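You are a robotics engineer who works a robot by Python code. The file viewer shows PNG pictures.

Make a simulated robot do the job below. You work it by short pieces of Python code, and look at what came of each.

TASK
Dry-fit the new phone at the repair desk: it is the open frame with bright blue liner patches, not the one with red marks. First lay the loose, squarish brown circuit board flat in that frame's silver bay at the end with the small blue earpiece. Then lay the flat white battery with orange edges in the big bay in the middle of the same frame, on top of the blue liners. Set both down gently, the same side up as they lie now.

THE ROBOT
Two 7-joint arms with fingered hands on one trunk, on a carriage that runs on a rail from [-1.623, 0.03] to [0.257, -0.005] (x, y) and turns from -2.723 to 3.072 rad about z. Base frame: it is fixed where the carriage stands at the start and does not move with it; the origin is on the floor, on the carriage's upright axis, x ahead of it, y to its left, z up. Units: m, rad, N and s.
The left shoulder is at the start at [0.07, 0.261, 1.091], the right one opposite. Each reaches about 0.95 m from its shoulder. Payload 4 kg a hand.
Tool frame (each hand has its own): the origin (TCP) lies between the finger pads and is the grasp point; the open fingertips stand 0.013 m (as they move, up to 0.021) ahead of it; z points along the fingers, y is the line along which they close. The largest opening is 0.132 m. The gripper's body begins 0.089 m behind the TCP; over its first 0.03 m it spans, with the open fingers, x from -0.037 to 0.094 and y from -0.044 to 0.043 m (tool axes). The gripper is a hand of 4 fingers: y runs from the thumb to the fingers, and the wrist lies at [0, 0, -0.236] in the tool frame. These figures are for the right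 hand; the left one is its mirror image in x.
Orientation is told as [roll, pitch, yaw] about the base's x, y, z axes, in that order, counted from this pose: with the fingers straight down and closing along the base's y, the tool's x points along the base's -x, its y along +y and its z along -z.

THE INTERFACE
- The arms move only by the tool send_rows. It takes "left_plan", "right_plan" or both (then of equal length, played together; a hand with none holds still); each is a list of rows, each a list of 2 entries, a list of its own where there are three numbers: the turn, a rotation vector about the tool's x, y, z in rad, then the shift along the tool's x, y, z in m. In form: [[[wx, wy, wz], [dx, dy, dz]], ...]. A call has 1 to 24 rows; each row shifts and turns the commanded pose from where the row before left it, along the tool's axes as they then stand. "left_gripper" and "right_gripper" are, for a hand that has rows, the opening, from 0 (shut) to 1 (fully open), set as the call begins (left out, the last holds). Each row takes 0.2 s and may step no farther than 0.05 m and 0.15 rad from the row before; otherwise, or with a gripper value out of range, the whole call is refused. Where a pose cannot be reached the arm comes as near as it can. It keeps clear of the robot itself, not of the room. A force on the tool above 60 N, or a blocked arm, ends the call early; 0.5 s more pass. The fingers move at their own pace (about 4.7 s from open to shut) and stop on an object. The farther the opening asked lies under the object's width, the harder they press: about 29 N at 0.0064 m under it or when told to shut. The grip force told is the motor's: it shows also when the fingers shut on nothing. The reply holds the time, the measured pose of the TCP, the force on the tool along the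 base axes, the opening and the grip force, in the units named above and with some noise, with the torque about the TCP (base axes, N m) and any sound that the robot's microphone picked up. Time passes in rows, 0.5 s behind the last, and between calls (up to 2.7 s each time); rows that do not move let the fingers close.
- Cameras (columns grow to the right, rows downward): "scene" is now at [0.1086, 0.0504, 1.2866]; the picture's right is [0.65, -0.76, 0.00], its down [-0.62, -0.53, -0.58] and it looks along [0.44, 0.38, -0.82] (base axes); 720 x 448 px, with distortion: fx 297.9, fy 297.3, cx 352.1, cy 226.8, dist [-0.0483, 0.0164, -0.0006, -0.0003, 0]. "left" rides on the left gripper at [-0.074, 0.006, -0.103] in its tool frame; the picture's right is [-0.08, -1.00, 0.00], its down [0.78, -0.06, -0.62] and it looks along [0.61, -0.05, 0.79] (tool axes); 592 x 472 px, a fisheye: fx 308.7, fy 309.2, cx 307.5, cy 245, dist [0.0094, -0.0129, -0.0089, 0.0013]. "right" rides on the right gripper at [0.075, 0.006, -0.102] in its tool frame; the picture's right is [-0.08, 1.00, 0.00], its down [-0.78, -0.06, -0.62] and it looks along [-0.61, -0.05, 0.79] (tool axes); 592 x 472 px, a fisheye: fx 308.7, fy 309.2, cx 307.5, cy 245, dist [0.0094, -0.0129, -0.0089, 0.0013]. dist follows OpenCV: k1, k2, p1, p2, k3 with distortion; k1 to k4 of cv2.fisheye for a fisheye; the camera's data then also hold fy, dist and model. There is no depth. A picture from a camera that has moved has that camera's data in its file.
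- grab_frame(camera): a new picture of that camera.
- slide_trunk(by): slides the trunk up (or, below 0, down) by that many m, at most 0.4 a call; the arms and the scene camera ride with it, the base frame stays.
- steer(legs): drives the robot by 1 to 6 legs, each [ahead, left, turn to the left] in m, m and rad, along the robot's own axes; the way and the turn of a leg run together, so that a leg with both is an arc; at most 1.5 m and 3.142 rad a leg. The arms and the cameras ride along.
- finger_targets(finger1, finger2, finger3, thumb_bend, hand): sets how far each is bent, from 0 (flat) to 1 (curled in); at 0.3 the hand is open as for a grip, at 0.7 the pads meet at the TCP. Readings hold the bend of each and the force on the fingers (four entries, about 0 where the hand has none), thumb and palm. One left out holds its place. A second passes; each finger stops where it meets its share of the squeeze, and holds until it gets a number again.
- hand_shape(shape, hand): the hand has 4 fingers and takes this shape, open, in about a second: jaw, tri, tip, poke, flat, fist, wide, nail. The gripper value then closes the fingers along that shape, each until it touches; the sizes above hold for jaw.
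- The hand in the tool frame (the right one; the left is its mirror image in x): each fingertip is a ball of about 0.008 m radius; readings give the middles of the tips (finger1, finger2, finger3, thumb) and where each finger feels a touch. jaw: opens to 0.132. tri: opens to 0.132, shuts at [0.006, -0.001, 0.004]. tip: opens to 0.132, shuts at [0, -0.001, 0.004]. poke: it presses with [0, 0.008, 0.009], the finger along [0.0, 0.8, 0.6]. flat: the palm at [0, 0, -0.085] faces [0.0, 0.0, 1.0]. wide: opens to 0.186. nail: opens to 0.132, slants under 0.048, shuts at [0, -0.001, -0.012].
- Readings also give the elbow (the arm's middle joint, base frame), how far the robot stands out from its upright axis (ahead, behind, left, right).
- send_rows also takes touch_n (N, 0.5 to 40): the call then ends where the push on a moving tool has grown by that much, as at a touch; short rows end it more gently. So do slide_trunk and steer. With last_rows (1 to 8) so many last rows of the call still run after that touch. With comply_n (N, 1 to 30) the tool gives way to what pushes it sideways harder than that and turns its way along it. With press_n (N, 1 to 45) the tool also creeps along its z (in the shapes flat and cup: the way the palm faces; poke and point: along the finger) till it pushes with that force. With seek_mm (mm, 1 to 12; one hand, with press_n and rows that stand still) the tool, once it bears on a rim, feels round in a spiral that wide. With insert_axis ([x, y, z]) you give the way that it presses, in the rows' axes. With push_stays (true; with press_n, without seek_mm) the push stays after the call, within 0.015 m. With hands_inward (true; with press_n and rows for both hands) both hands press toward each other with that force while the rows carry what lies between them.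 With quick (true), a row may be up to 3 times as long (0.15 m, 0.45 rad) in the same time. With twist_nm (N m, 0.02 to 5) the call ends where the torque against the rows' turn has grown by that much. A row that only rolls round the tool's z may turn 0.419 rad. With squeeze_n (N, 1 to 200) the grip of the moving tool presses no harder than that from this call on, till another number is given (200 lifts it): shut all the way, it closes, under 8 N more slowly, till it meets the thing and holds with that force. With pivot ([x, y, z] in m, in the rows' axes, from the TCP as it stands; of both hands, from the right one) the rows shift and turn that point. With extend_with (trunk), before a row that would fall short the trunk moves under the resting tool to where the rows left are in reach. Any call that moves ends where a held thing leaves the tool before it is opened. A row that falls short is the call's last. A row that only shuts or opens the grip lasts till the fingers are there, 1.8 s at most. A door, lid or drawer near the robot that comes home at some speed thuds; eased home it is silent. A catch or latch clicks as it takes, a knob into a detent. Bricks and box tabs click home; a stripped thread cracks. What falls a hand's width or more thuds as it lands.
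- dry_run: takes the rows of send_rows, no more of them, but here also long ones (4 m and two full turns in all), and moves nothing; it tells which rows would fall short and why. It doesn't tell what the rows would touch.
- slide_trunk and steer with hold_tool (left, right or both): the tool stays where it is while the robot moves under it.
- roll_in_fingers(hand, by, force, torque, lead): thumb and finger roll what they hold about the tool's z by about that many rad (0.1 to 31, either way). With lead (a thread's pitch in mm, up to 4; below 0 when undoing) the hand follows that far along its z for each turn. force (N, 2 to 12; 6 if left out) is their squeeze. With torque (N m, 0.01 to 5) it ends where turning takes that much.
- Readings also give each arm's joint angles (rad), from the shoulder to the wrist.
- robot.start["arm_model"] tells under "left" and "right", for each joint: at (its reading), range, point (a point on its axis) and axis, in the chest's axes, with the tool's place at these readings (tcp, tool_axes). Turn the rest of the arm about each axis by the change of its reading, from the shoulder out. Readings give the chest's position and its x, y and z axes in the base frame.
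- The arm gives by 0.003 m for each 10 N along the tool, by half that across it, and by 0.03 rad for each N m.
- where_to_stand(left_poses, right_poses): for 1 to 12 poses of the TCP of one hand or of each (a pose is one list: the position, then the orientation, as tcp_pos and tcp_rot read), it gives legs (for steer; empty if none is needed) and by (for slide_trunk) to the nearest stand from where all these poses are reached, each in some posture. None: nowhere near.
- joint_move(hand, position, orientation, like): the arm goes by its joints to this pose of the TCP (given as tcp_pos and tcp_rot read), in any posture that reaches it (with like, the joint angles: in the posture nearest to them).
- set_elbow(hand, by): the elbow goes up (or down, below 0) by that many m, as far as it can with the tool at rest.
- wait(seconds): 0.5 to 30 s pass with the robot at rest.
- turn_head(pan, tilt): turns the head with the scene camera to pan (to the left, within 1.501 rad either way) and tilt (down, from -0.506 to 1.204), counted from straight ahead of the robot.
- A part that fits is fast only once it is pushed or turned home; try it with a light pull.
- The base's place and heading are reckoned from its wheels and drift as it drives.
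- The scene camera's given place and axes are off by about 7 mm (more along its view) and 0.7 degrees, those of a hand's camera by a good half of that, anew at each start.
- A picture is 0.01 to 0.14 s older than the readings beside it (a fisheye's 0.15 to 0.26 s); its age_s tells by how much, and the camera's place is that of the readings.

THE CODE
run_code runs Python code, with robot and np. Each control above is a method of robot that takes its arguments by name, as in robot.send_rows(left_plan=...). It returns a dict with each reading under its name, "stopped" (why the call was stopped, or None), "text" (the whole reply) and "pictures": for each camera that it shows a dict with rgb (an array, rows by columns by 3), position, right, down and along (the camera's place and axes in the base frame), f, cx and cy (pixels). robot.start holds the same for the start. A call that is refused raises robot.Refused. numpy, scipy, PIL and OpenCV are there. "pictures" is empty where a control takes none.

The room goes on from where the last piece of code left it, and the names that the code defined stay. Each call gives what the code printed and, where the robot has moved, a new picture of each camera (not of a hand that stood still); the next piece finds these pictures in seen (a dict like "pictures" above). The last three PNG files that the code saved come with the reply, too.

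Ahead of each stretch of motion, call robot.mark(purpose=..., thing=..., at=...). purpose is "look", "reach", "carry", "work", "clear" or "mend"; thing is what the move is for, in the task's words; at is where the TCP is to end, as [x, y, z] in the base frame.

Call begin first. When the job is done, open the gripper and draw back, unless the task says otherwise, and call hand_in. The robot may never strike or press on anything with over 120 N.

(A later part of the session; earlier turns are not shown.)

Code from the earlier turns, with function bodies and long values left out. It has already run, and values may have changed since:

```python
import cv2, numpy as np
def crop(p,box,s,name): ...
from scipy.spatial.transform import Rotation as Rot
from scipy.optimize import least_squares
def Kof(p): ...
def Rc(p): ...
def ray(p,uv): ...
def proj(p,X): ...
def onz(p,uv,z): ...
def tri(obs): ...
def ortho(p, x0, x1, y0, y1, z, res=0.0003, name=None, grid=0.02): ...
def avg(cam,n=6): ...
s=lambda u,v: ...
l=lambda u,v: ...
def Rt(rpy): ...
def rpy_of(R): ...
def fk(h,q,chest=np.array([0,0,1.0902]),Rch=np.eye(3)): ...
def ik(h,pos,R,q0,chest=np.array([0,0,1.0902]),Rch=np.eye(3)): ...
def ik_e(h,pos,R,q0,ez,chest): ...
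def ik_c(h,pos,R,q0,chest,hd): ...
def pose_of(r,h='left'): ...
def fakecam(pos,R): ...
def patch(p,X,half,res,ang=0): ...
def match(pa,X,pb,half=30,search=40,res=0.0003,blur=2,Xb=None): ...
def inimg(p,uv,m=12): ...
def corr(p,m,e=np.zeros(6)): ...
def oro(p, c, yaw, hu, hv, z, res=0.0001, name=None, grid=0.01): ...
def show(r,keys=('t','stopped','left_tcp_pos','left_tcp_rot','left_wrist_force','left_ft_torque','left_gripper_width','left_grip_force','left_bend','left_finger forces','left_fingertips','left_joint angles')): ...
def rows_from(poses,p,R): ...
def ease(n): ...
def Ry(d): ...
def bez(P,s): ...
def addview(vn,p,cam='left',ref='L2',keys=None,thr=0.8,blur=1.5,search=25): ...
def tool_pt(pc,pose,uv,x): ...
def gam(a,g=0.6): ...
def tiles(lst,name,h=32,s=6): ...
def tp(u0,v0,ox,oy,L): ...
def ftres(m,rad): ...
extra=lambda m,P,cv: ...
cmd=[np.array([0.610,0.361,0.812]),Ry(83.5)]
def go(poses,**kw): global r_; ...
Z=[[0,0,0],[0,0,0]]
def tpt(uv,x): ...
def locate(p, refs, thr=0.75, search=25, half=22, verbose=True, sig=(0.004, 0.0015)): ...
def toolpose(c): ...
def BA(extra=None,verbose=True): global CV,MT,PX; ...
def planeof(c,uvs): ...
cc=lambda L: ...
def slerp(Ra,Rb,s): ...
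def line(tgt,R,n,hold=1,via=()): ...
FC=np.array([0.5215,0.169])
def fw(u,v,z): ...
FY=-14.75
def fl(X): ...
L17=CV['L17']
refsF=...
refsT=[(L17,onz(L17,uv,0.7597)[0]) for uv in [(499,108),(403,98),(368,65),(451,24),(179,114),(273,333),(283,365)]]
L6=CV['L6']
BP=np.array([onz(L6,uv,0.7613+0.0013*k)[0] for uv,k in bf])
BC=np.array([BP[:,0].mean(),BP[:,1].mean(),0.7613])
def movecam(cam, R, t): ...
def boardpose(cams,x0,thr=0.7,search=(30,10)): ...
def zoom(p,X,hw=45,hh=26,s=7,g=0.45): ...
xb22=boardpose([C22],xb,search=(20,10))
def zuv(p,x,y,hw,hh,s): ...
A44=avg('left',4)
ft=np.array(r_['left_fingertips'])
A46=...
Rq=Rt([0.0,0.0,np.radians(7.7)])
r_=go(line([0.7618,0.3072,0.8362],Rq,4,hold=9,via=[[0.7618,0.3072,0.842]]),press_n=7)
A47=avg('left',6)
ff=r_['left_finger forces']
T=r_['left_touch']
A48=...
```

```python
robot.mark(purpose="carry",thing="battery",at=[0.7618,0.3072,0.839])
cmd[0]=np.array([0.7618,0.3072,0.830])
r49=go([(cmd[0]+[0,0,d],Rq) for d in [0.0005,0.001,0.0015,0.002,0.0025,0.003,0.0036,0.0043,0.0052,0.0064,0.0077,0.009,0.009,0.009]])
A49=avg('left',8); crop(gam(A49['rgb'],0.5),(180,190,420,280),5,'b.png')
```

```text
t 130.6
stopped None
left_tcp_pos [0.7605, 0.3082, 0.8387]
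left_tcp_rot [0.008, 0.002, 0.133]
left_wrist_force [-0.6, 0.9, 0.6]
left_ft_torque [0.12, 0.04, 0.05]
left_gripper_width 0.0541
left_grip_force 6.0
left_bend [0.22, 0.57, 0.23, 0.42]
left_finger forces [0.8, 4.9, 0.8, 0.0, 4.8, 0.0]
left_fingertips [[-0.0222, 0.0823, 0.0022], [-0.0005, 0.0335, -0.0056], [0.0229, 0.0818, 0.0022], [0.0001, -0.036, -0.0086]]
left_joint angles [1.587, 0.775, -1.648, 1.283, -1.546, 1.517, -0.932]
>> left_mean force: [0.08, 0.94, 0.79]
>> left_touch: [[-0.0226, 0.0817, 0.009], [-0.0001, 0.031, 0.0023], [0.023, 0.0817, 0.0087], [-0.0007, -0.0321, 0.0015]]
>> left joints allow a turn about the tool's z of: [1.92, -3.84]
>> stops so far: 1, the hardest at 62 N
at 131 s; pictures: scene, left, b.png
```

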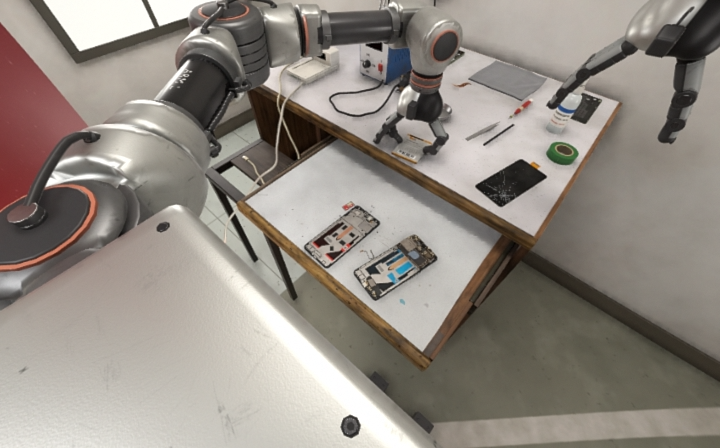

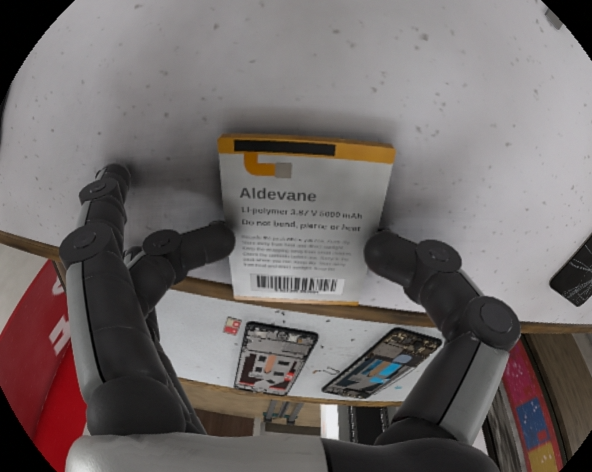

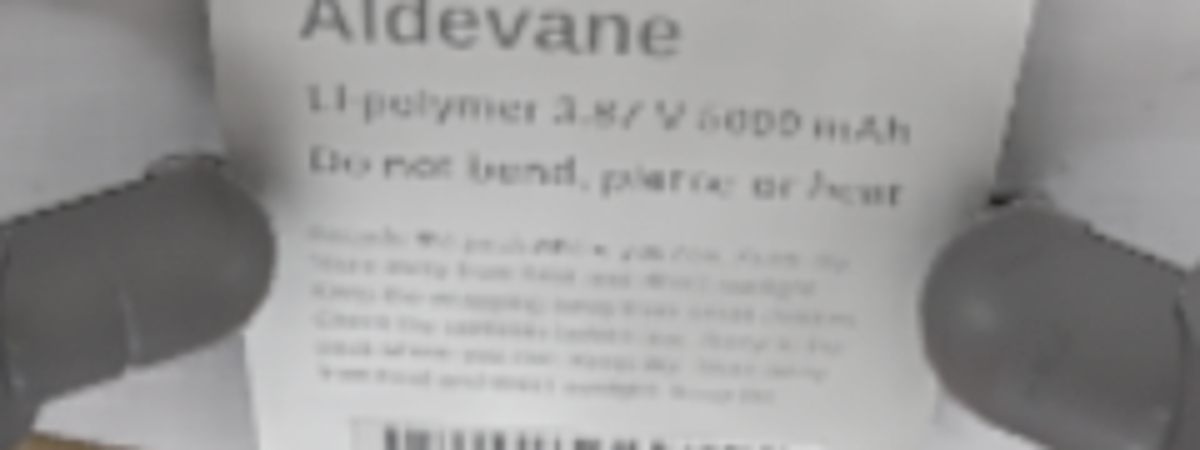

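```python
robot.mark(purpose="carry",thing="battery",at=[0.7618,0.3072,0.845])
r50=go(line([0.7618,0.3072,0.845],Rq,4,hold=8))
A50=avg('left',8); crop(gam(A50['rgb'],0.5),(180,190,420,280),5,'b.png')
def shift(a,b,box):
    x0,y0,x1,y1=box; ga=cv2.cvtColor(a['rgb'],cv2.COLOR_RGB2GRAY)[y0:y1,x0:x1].astype(np.float32); gb=cv2.cvtColor(b['rgb'],cv2.COLOR_RGB2GRAY)[y0:y1,x0:x1].astype(np.float32)
    _,W=cv2.findTransformECC(ga,gb,np.eye(2,3,dtype=np.float32),cv2.MOTION_TRANSLATION,(3,100,1e-6),None,3); return W[:,2]
BX=[(228,136,290,180),(320,136,370,160),(235,182,360,222),(245,270,345,297)]
print([shift(A48,A49,b) for b in BX]); print([shift(A49,A50,b) for b in BX])
```

```text
t 133.1
stopped None
left_tcp_pos [0.7617, 0.3072, 0.8436]
left_tcp_rot [0.002, 0.003, 0.129]
left_wrist_force [0.4, 1.1, 0.7]
left_ft_torque [0.02, -0.01, -0.03]
left_gripper_width 0.0541
left_grip_force 5.9
left_bend [0.24, 0.57, 0.24, 0.42]
left_finger forces [0.1, 4.8, 0.0, 0.1, 4.8, 0.0]
left_fingertips [[-0.0236, 0.0803, 0.0032], [-0.0005, 0.0335, -0.0056], [0.023, 0.08, 0.0033], [0.0001, -0.036, -0.0086]]
left_joint angles [1.592, 0.775, -1.644, 1.281, -1.541, 1.524, -0.934]
>> left_mean force: [-0.05, -0.17, -0.53]
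>> left_touch: [-, [0.0001, 0.0307, 0.0018], -, [0.0002, -0.0315, 0.001]]
>> left joints allow a turn about the tool's z of: [1.92, -3.84]
>> stops so far: 1, the hardest at 62 N
[array([ 1.2432, -0.6621], dtype=float32), array([ 0.2629, -0.9707], dtype=float32), array([ 0.888 , -1.1796], dtype=float32), array([ 0.6143, -1.6274], dtype=float32)]
[array([-0.0874,  0.013 ], dtype=float32), array([ 0.0043, -0.111 ], dtype=float32), array([-0.006 , -0.0276], dtype=float32), array([-0.0033, -0.012 ], dtype=float32)]
at 133 s; pictures: scene, left, b.png
```

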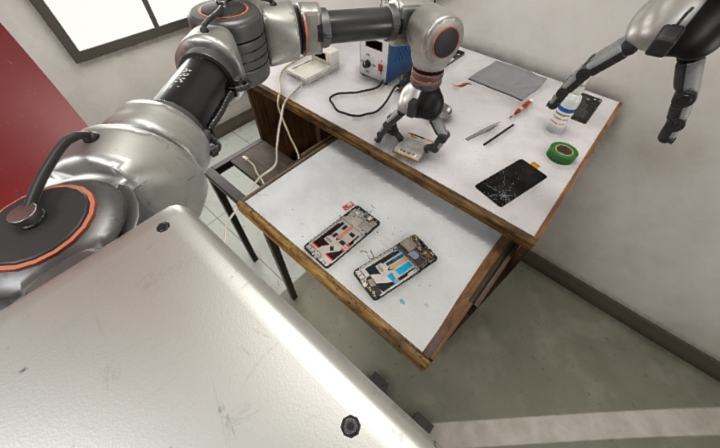

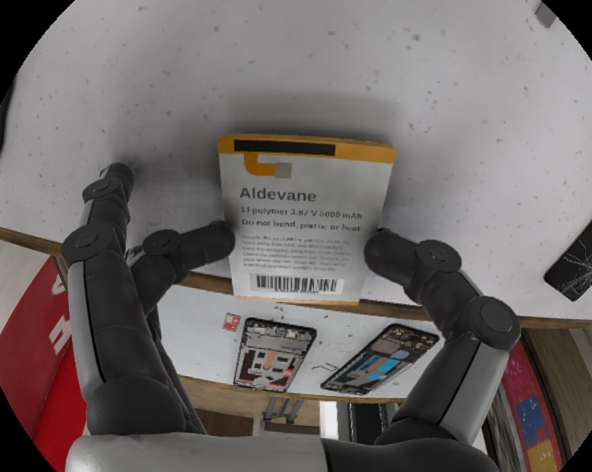

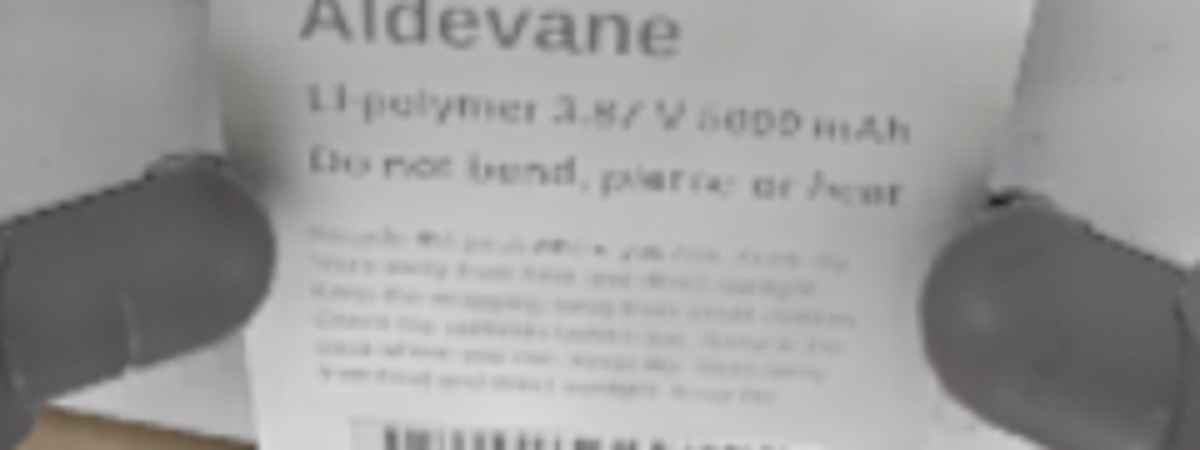

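```python
tgt=fw(-0.0140,0.0008,0.782); p0=cmd[0].copy(); Rs0=cmd[1].copy(); Rf=Rt([0,0,np.radians(-14.4)])
ctrl=[p0,[0.70,0.28,0.856],[0.60,0.225,0.86],[0.53,0.185,0.815],tgt]
t=np.arange(1,23)/22; ss=3*t*t-2*t**3
poses=[(bez(ctrl,s),slerp(Rs0,Rf,s)) for s in ss]; poses+=[poses[-1]]*2
print(np.array([a for a,b in poses])[::2])
d=robot.dry_run(left_plan=rows_from(poses,*cmd)); print(d['text'])
ok=all(a[2]>0.8445 for a,b in poses if a[0]>0.655)
if d['text'].startswith('every row') and ok:
    robot.mark(purpose="carry",thing="battery",at=[float(a) for a in tgt])
    r51=go(poses)
    A51=avg('left',10); print([shift(A50,A51,b) for b in BX[2:]])
```

```text
[[0.7603 0.3065 0.8453]
 [0.7487 0.3013 0.8471]
 [0.7259 0.2904 0.8497]
 [0.6931 0.2739 0.8512]
 [0.6534 0.253  0.8491]
 [0.6119 0.2307 0.8419]
 [0.5742 0.2099 0.8298]
 [0.5445 0.1934 0.8147]
 [0.5245 0.1823 0.8001]
 [0.5133 0.1761 0.7888]
 [0.5087 0.1736 0.7828]
 [0.5082 0.1733 0.782 ]]
every row is in reach
left fingertips at the last pose, as now bent (base frame): [[0.55, 0.245, 0.778], [0.516, 0.207, 0.787], [0.505, 0.257, 0.778], [0.498, 0.139, 0.79]]
t 138.0
stopped None
left_tcp_pos [0.508, 0.1738, 0.7817]
left_tcp_rot [0.001, 0.003, -0.247]
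left_wrist_force [0.1, 0.6, -0.1]
left_ft_torque [0.0, -0.02, -0.01]
left_gripper_width 0.0541
left_grip_force 6.0
left_bend [0.24, 0.57, 0.24, 0.42]
left_finger forces [0.0, 4.9, 0.0, 0.0, 4.7, 0.1]
left_fingertips [[-0.0236, 0.0803, 0.0032], [-0.0005, 0.0335, -0.0056], [0.023, 0.08, 0.0033], [0.0001, -0.036, -0.0086]]
left_joint angles [1.491, 0.792, -1.709, 2.169, -1.724, 1.443, -0.426]
>> left_mean force: [0.06, -0.14, -0.9]
>> left_touch: [-, [0.0011, 0.031, 0.0014], -, [0.0003, -0.0324, 0.0008]]
>> left joints allow a turn about the tool's z of: [2.618, -3.491]
>> stops so far: 1, the hardest at 62 N
[array([0.0556, 0.1149], dtype=float32), array([0.0266, 0.0009], dtype=float32)]
at 138 s; pictures: scene, left
```

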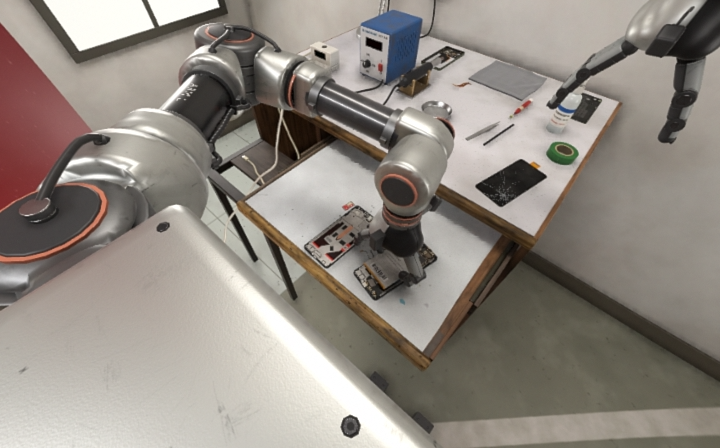

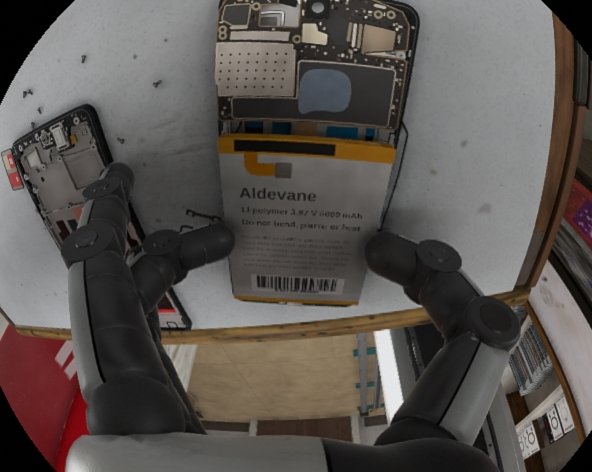

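```python
Rbd=Rot.from_euler('zyx',xb22[:3]).as_matrix()
L6m=dict(L6); L6m['position']=Rbd@(L6['position']-BC)+xb22[3:]; L6m['right'],L6m['down'],L6m['along']=(Rbd@Rc(L6)).T
refsB=[(L6m,Rbd@(X-BC)+xb22[3:]) for X in BP]
refsT2=refsT+[(L17,onz(L17,uv,0.7597)[0]) for uv in [(335,323),(305,364),(304,357)]]
A51=avg('left',12)
for nm,rf in [('tray',refsT2),('board',refsB),('all',refsT2+refsB)]:
    C51=locate(A51,rf,thr=0.8,half=14,search=14,sig=(0.006,0.0015)); p,R=toolpose(C51); print(nm,p,fl(p),np.degrees(rpy_of(R)))
# battery pose: reference view A46 (level on the desk)
C46=corr(A46,MT['left']); p46,R46=toolpose(C46); y46=rpy_of(R46)[2]
def b46(u,v): return np.array([p46[0]+np.cos(y46)*u-np.sin(y46)*v,p46[1]+np.sin(y46)*u+np.cos(y46)*v,0.835])
QP=np.array([b46(u/1e3,v/1e3) for u,v in [(37,26),(37,-6),(30,10),(29,22),(19,23),(19,10),(19,0),(11,-18),(5,-18),(11,24),(5,24),(-24,19),(-24,-15),(-32,19),(-32,-15),(-24,3),(-32,3)]])
QC=b46(-0.0005,0.0024); QK=np.array([b46(u/1e3,v/1e3) for u,v in [(41.2,35),(42,-28.8),(-41.7,-30),(-42.9,34)]])
def battpose(cams,x0,thr=0.75):
    x=np.array(x0,float)
    for srch in (25,8):
        R=Rot.from_euler('zyx',x[:3]).as_matrix(); O=[]
        for ci,cam in enumerate(cams):
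            q=dict(cam); q['position']=R.T@(cam['position']-x[3:])+QC; q['right'],q['down'],q['along']=(R.T@Rc(cam)).T
            for X in QP:
                u,v=match(C46,X,q,half=24,search=srch,res=0.00018,blur=1.0)
                if v>thr: O.append((ci,X,u))
        def f(x):
            R=Rot.from_euler('zyx',x[:3]).as_matrix()
            return np.concatenate([proj(cams[ci],R@(X-QC)+x[3:])[0]-u for ci,X,u in O])
        s=least_squares(f,x,loss='soft_l1',f_scale=0.3,x_scale=[.01]*3+[.001]*3); x=s.x
    R=Rot.from_euler('zyx',x[:3]).as_matrix(); print('batt',len(O),np.median(abs(s.fun)).round(2),np.degrees(x[:3]),(fl(x[3:])*1000).round(1),x[5].round(4))
    for K in QK:
        W=R@(K-QC)+x[3:]; print('   ',(fl(W)*1000).round(1),W[2].round(4))
    return x
xq=battpose([C51],np.r_[np.radians(-22),0,0,p+[0,0,0.002]])
oro(C51,fw(0.02,0,0)[:2],FY,0.07,0.046,0.7645,res=0.000125,name='a.png');
```

```text
locate 7 [ 0.003  -0.0015 -0.011   0.0008 -0.0002 -0.0001] [0.2 0.2 0.1 0.1 0.2 0.3 0.6]
tray [0.5077 0.1743 0.7828] [-0.0147  0.0016] [  0.184    0.2346 -14.7036]
locate 8 [-0.0007 -0.0011 -0.0046  0.0007  0.0004  0.0004] [0.4 1.1 1.1 2.2 0.6 0.5 0.3 0.8]
board [0.5074 0.174  0.7832] [-0.0149  0.0013] [ -0.0243   0.2092 -14.34  ]
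locate 15 [ 0.0014 -0.005  -0.0112  0.0002 -0.      0.    ] [0.3 0.4 0.3 0.2 0.2 0.2 0.7 0.8 1.2 0.9 2.2 0.5 0.3 0.5 1. ]
all [0.5075 0.1743 0.7826] [-0.0149  0.0016] [  0.148    0.0179 -14.7174]
batt 14 0.09 [-22.168    0.1265  -0.1295] [-15.3   1.1] 0.7825
    [26.7 33.4] 0.7824
    [ 27.  -30.4] 0.7826
    [-56.7 -30.9] 0.7827
    [-57.4  33.1] 0.7825
at 138 s; pictures: a.png
```

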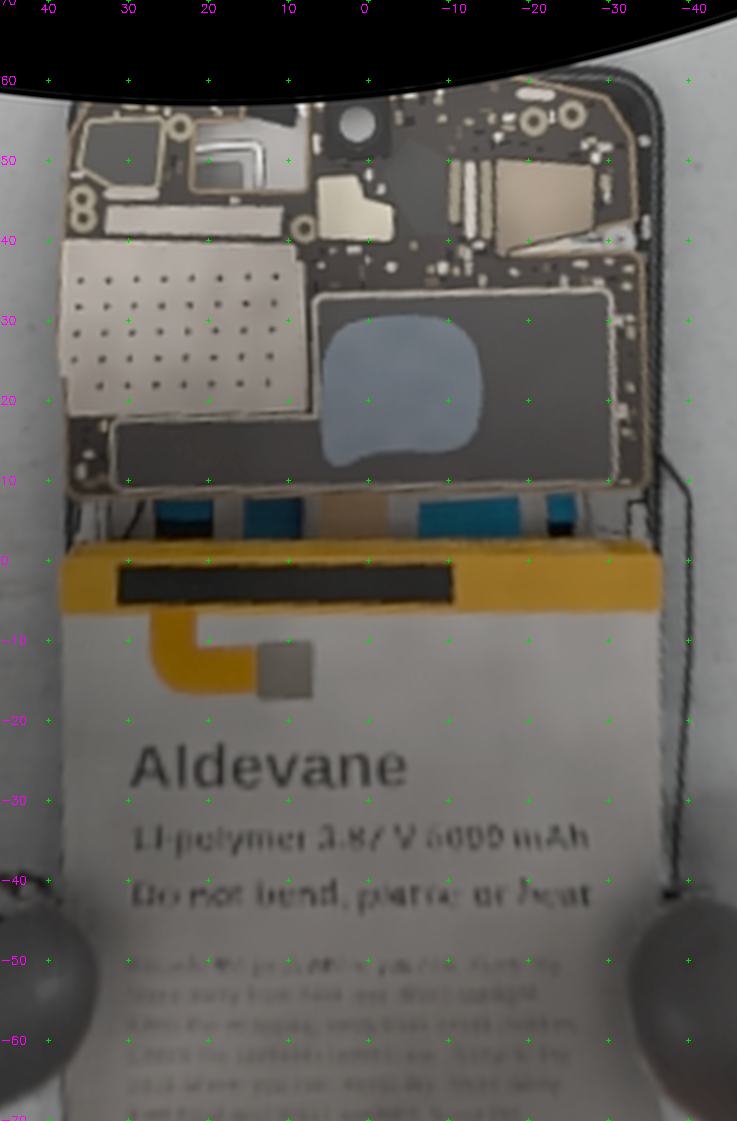

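```python
import inspect
print(cmd, fl(cmd[0]))
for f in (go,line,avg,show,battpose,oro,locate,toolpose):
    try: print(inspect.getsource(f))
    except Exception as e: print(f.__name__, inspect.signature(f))
print(xq)
A=avg('left',4)
C=locate(A,refsT2+refsB,thr=0.8,half=14,search=14,sig=(0.006,0.0015))
from PIL import Image
Image.fromarray(np.clip(A['rgb'],0,255).astype(np.uint8)).resize((1184,944),Image.LANCZOS).save('a.png')
```

```text
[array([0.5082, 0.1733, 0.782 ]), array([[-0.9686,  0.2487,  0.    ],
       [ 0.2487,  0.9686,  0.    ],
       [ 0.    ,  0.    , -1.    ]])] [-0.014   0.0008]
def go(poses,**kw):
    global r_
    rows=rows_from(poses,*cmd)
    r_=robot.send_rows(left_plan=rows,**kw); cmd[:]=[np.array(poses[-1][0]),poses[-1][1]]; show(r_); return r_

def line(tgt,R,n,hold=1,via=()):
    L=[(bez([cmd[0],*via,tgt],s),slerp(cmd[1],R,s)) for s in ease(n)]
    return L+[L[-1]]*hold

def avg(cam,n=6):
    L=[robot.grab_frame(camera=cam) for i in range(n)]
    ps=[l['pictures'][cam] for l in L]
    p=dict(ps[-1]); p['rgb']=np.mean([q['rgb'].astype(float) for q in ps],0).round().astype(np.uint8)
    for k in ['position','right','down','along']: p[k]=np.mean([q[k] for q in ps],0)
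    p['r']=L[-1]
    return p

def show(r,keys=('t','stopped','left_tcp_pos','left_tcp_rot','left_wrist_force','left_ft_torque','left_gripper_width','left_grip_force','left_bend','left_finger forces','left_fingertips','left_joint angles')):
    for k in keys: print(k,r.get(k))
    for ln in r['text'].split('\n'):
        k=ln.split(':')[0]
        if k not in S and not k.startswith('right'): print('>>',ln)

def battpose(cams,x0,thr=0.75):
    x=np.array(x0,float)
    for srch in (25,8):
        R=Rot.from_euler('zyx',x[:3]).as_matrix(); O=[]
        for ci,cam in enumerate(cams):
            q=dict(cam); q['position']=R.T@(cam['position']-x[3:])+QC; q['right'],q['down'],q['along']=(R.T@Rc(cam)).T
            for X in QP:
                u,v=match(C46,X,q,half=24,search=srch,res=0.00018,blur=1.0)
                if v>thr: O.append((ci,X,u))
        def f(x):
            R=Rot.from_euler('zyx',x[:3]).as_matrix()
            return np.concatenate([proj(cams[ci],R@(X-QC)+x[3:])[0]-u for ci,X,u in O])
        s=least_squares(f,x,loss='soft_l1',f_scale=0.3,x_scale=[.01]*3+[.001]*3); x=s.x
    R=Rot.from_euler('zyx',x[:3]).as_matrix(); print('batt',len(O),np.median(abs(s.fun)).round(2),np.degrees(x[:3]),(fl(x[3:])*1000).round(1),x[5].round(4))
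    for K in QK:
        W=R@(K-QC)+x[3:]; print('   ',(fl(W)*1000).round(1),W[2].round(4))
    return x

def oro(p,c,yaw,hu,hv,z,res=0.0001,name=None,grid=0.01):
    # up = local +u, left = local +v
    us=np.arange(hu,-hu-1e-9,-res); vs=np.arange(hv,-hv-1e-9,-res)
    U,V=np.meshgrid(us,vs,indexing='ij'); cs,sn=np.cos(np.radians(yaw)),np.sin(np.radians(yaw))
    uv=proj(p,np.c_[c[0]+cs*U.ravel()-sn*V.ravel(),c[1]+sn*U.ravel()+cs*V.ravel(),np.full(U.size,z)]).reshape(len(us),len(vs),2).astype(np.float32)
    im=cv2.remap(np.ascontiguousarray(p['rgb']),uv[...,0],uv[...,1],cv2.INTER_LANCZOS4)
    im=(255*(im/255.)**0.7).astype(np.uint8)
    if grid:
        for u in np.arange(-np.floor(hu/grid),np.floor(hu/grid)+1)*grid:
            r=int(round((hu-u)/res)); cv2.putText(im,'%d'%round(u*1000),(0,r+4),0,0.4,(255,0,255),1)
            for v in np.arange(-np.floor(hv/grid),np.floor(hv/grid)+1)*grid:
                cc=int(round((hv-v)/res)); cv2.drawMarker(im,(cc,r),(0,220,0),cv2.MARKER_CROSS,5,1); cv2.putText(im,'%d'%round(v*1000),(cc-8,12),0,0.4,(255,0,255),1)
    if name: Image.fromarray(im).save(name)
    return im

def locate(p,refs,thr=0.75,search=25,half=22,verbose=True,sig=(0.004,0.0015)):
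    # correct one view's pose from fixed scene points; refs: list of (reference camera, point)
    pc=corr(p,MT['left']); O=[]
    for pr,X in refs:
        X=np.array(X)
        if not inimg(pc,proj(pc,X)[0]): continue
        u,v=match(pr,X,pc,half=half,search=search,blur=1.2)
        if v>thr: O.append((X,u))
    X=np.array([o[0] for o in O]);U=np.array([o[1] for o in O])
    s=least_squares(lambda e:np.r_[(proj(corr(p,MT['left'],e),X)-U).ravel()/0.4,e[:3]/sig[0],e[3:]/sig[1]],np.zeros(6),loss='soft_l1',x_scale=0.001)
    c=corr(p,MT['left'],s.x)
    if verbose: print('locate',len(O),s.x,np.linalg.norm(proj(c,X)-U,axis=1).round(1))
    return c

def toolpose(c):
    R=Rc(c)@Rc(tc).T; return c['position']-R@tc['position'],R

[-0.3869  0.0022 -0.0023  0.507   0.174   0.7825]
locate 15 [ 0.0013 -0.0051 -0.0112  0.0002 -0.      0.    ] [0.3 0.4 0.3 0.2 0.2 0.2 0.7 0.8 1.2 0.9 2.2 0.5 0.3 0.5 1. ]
at 138 s; pictures: a.png
```

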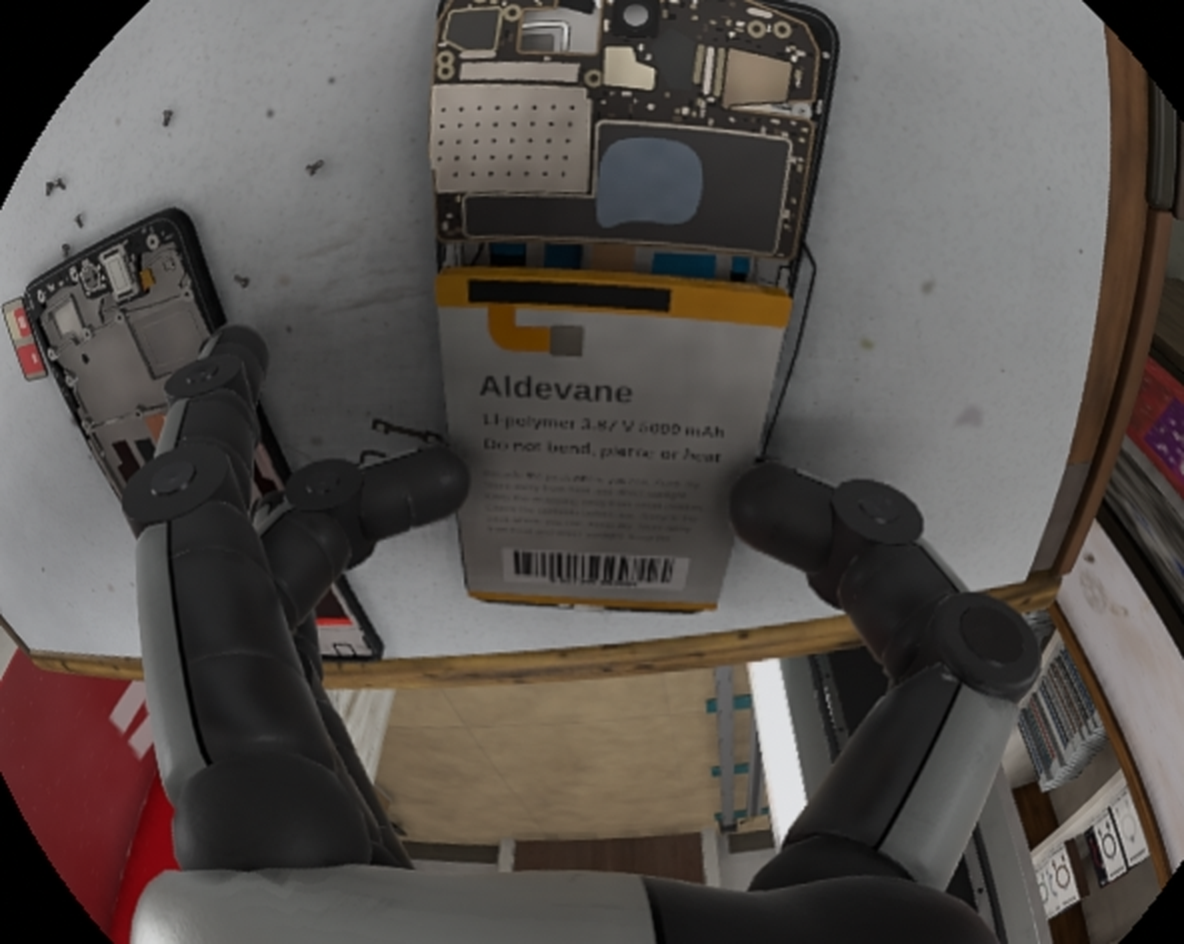

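```python
robot.mark(purpose='carry',thing='flat white battery with orange edges',at=list(map(float,fw(-0.0133,-0.0002,0.7665))))
Rf=Rt([0,0,np.radians(-14.7)])
r=go(line(fw(-0.0133,-0.0002,0.776),Rf,4,hold=0),touch_n=3)
r=robot.finger_targets(finger1=0.0,finger3=0.0,hand='left'); show(r)
A=avg('left',6)
C=locate(A,refsT2+refsB,thr=0.8,half=14,search=14,sig=(0.006,0.0015))
p,R=toolpose(C); print(fl(p),p[2],np.degrees(rpy_of(R)))
x0=xq.copy(); x0[5]-=0.006
xq2=battpose([C],x0)
show(A['r'])
Image.fromarray(A['rgb']).resize((1184,944),Image.LANCZOS).save('a.png')
```

```text
t 139.1
stopped None
left_tcp_pos [0.5082, 0.1732, 0.7766]
left_tcp_rot [0.0, 0.004, -0.256]
left_wrist_force [-0.3, -0.2, -1.8]
left_ft_torque [0.01, 0.05, 0.02]
left_gripper_width 0.0541
left_grip_force 5.9
left_bend [0.24, 0.57, 0.24, 0.42]
left_finger forces [0.0, 5.0, 0.0, 0.0, 4.7, 0.0]
left_fingertips [[-0.0236, 0.0803, 0.0032], [-0.0005, 0.0335, -0.0056], [0.023, 0.08, 0.0033], [0.0001, -0.036, -0.0086]]
left_joint angles [1.48, 0.787, -1.714, 2.164, -1.737, 1.438, -0.431]
>> left_touch: [-, [0.0004, 0.0308, 0.0021], -, [0.0, -0.0321, 0.0015]]
>> left joints allow a turn about the tool's z of: [2.618, -3.491]
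>> stops so far: 1, the hardest at 62 N
t 140.1
stopped None
left_tcp_pos [0.5083, 0.1732, 0.7764]
left_tcp_rot [0.0, 0.004, -0.256]
left_wrist_force [-0.3, 0.2, -0.1]
left_ft_torque [0.02, -0.04, -0.01]
left_gripper_width 0.1131
left_grip_force 5.4
left_bend [0.14, 0.57, 0.14, 0.42]
left_finger forces [0.1, 5.3, 0.0, 0.1, 5.3, 0.0]
left_fingertips [[-0.0239, 0.091, -0.0024], [-0.0005, 0.0335, -0.0056], [0.0229, 0.0893, -0.0013], [0.0001, -0.036, -0.0086]]
left_joint angles [1.48, 0.787, -1.714, 2.164, -1.738, 1.438, -0.431]
>> left_mean force: [0.08, 0.02, -0.89]
>> left_touch: [-, [-0.0002, 0.0305, 0.002], -, [-0.0007, -0.0324, 0.0014]]
>> stops so far: 1, the hardest at 62 N
locate 14 [ 0.     -0.0055 -0.0083  0.0002 -0.0001  0.0002] [0.2 0.5 0.4 0.2 0.2 0.8 0.7 1.1 0.9 3.2 0.5 0.4 0.9 1.1]
[-0.0149  0.0002] 0.7765033845823007 [  0.1     -0.0829 -15.2033]
batt 15 0.08 [-22.6552   0.0722  -0.4728] [-15.2   0. ] 0.7766
    [27.1 31.9] 0.7764
    [ 26.8 -31.9] 0.7769
    [-56.9 -31.7] 0.7768
    [-57.   32.3] 0.7763
t None
stopped None
left_tcp_pos None
left_tcp_rot None
left_wrist_force None
left_ft_torque None
left_gripper_width None
left_grip_force None
left_bend None
left_finger forces None
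left_fingertips None
left_joint angles None
>> taken
at 140 s; pictures: scene, left, a.png
```

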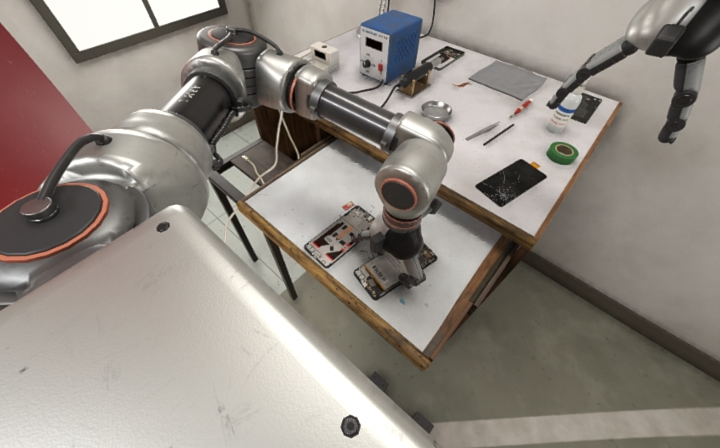

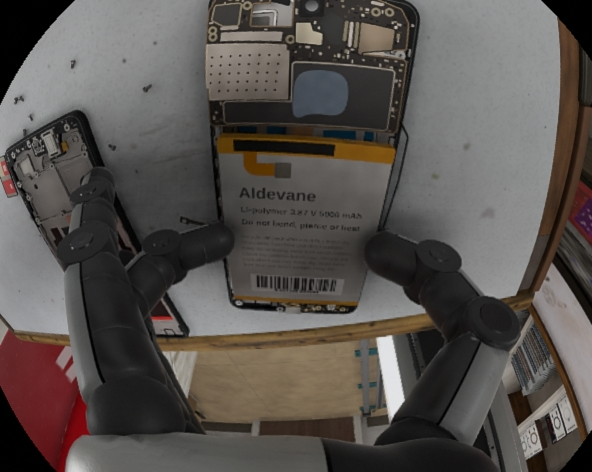

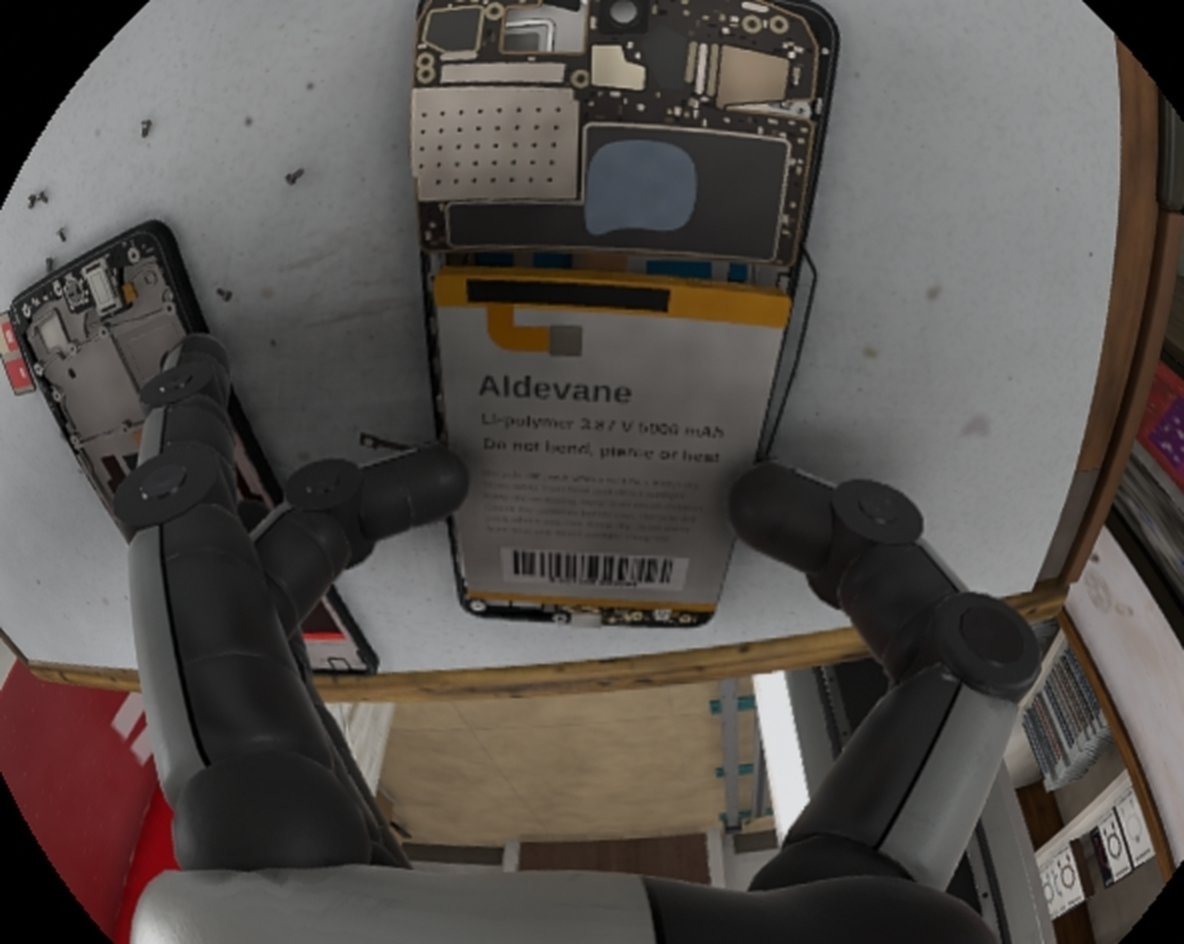

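```python
r=go(line(fw(-0.0129,-0.0002,0.7708),Rf,6,hold=0),touch_n=2.5)
A=avg('left',6)
C=locate(A,refsT2+refsB,thr=0.8,half=14,search=14,sig=(0.006,0.0015))
p,R=toolpose(C); print(fl(p),p[2],np.degrees(rpy_of(R)))
x0=xq2.copy(); x0[5]-=0.005
xq3=battpose([C],x0)
Image.fromarray(A['rgb']).resize((1184,944),Image.LANCZOS).save('a.png')
oro(C,FC,FY if abs(FY)>1 else np.degrees(FY),0.09,0.055,0.7645,res=0.00015,name='b.png');
```

```text
t 141.6
stopped None
left_tcp_pos [0.5075, 0.1723, 0.7709]
left_tcp_rot [0.0, 0.004, -0.256]
left_wrist_force [-0.3, 0.1, -0.7]
left_ft_torque [-0.01, -0.01, 0.01]
left_gripper_width 0.1149
left_grip_force 5.5
left_bend [0.13, 0.57, 0.13, 0.42]
left_finger forces [0.0, 5.3, 0.0, 0.0, 5.0, 0.0]
left_fingertips [[-0.0229, 0.0919, -0.004], [-0.0005, 0.0335, -0.0056], [0.023, 0.0921, -0.0031], [0.0001, -0.036, -0.0086]]
left_joint angles [1.471, 0.785, -1.719, 2.159, -1.751, 1.431, -0.433]
>> left_touch: [-, [0.0002, 0.0305, 0.0017], -, [0.0002, -0.0316, 0.001]]
>> left joints allow a turn about the tool's z of: [2.618, -3.491]
>> stops so far: 1, the hardest at 62 N
locate 15 [ 0.0017 -0.0046 -0.0114 -0.0008  0.0005  0.0007] [0.1 0.7 0.6 0.1 0.6 0.6 1.  0.6 1.2 0.7 2.4 0.5 0.1 0.7 1.5]
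[-0.0145  0.0001] 0.771141993778202 [  0.169   -0.0181 -15.2499]
batt 14 0.1 [-22.7048   0.1459  -0.3757] [-14.8  -0.1] 0.7712
    [27.5 31.7] 0.7709
    [ 27.1 -32.1] 0.7714
    [-56.6 -31.7] 0.7714
    [-56.6  32.3] 0.771
at 142 s; pictures: scene, left, a.png, b.png
```

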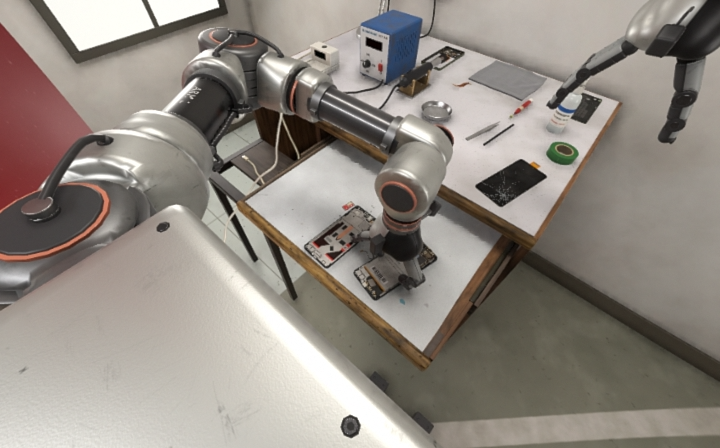

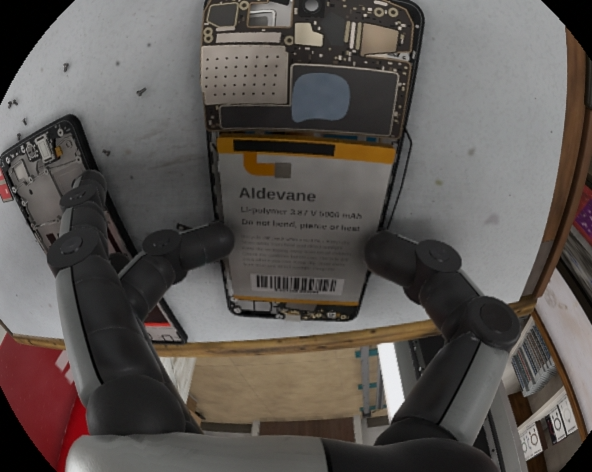

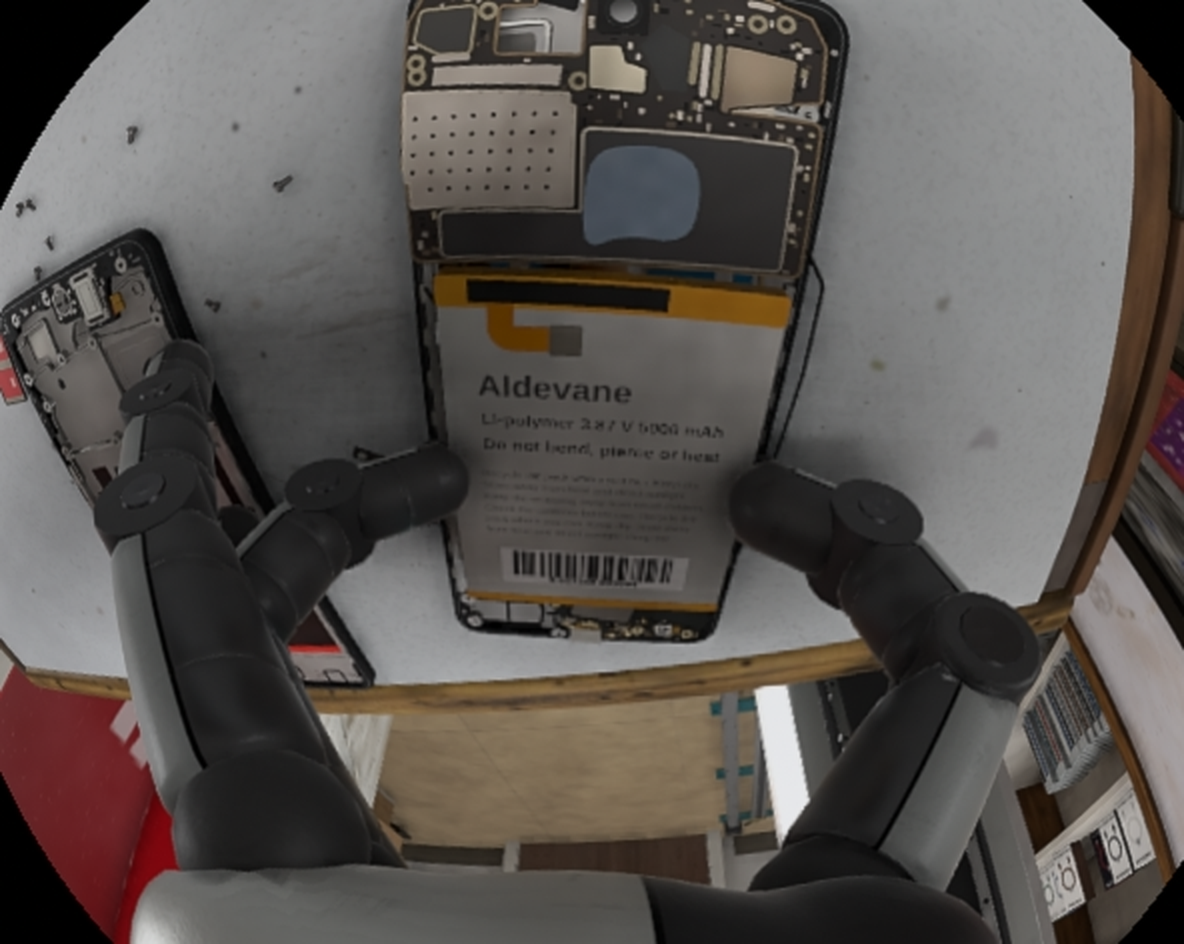

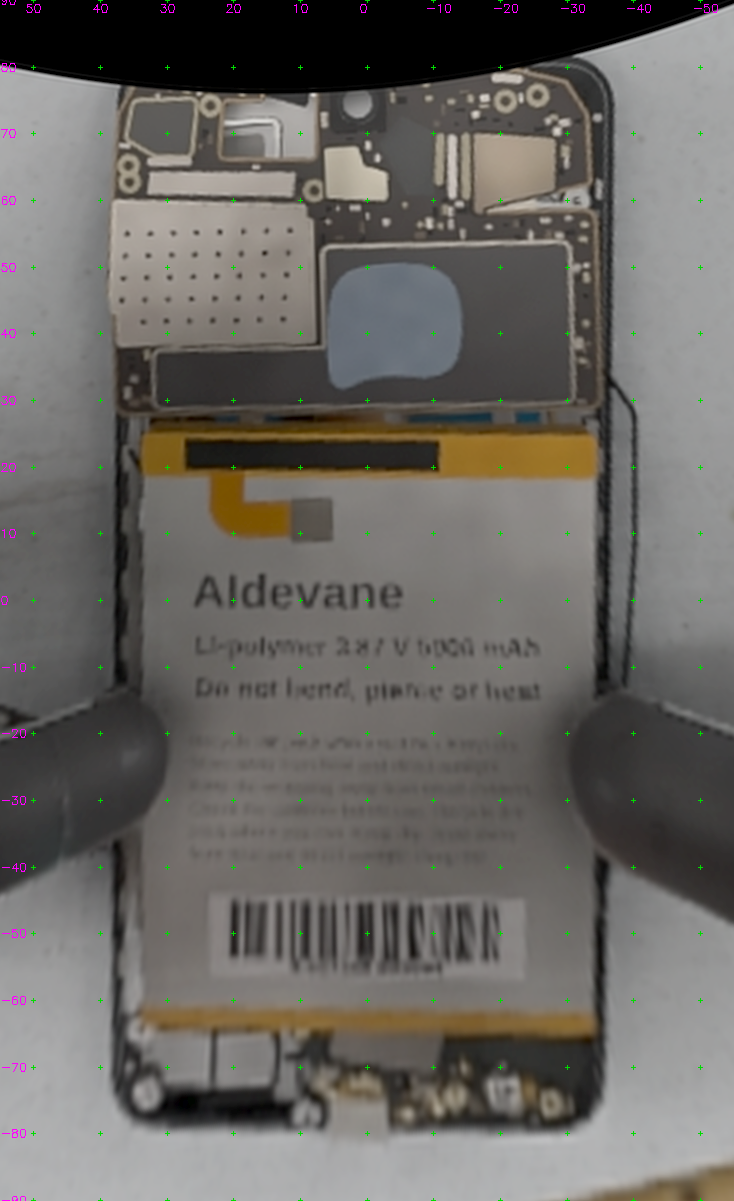

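```python
cams=[]
for pr,X in refsF+refsB:
    if not any(pr is c for c in cams): cams.append(pr)
print(len(cams),[ (fl(c['position']).round(4),c['position'][2].round(4)) for c in cams], fl(C['position']),C['position'][2])
FYd=FY if abs(FY)>1 else np.degrees(FY)
ims=[oro(c,FC,FYd,0.09,0.045,0.7645,res=0.00015) for c in cams[:3]+[C]]
Image.fromarray(np.hstack(ims)).save('b.png')
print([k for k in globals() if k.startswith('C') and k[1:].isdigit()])
```

```text
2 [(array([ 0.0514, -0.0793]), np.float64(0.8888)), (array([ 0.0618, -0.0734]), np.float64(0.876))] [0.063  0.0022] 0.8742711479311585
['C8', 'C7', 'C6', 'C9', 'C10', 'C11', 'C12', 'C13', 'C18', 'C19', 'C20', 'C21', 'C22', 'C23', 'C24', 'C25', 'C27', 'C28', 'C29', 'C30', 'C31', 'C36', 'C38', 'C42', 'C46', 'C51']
at 142 s; pictures: b.png
```

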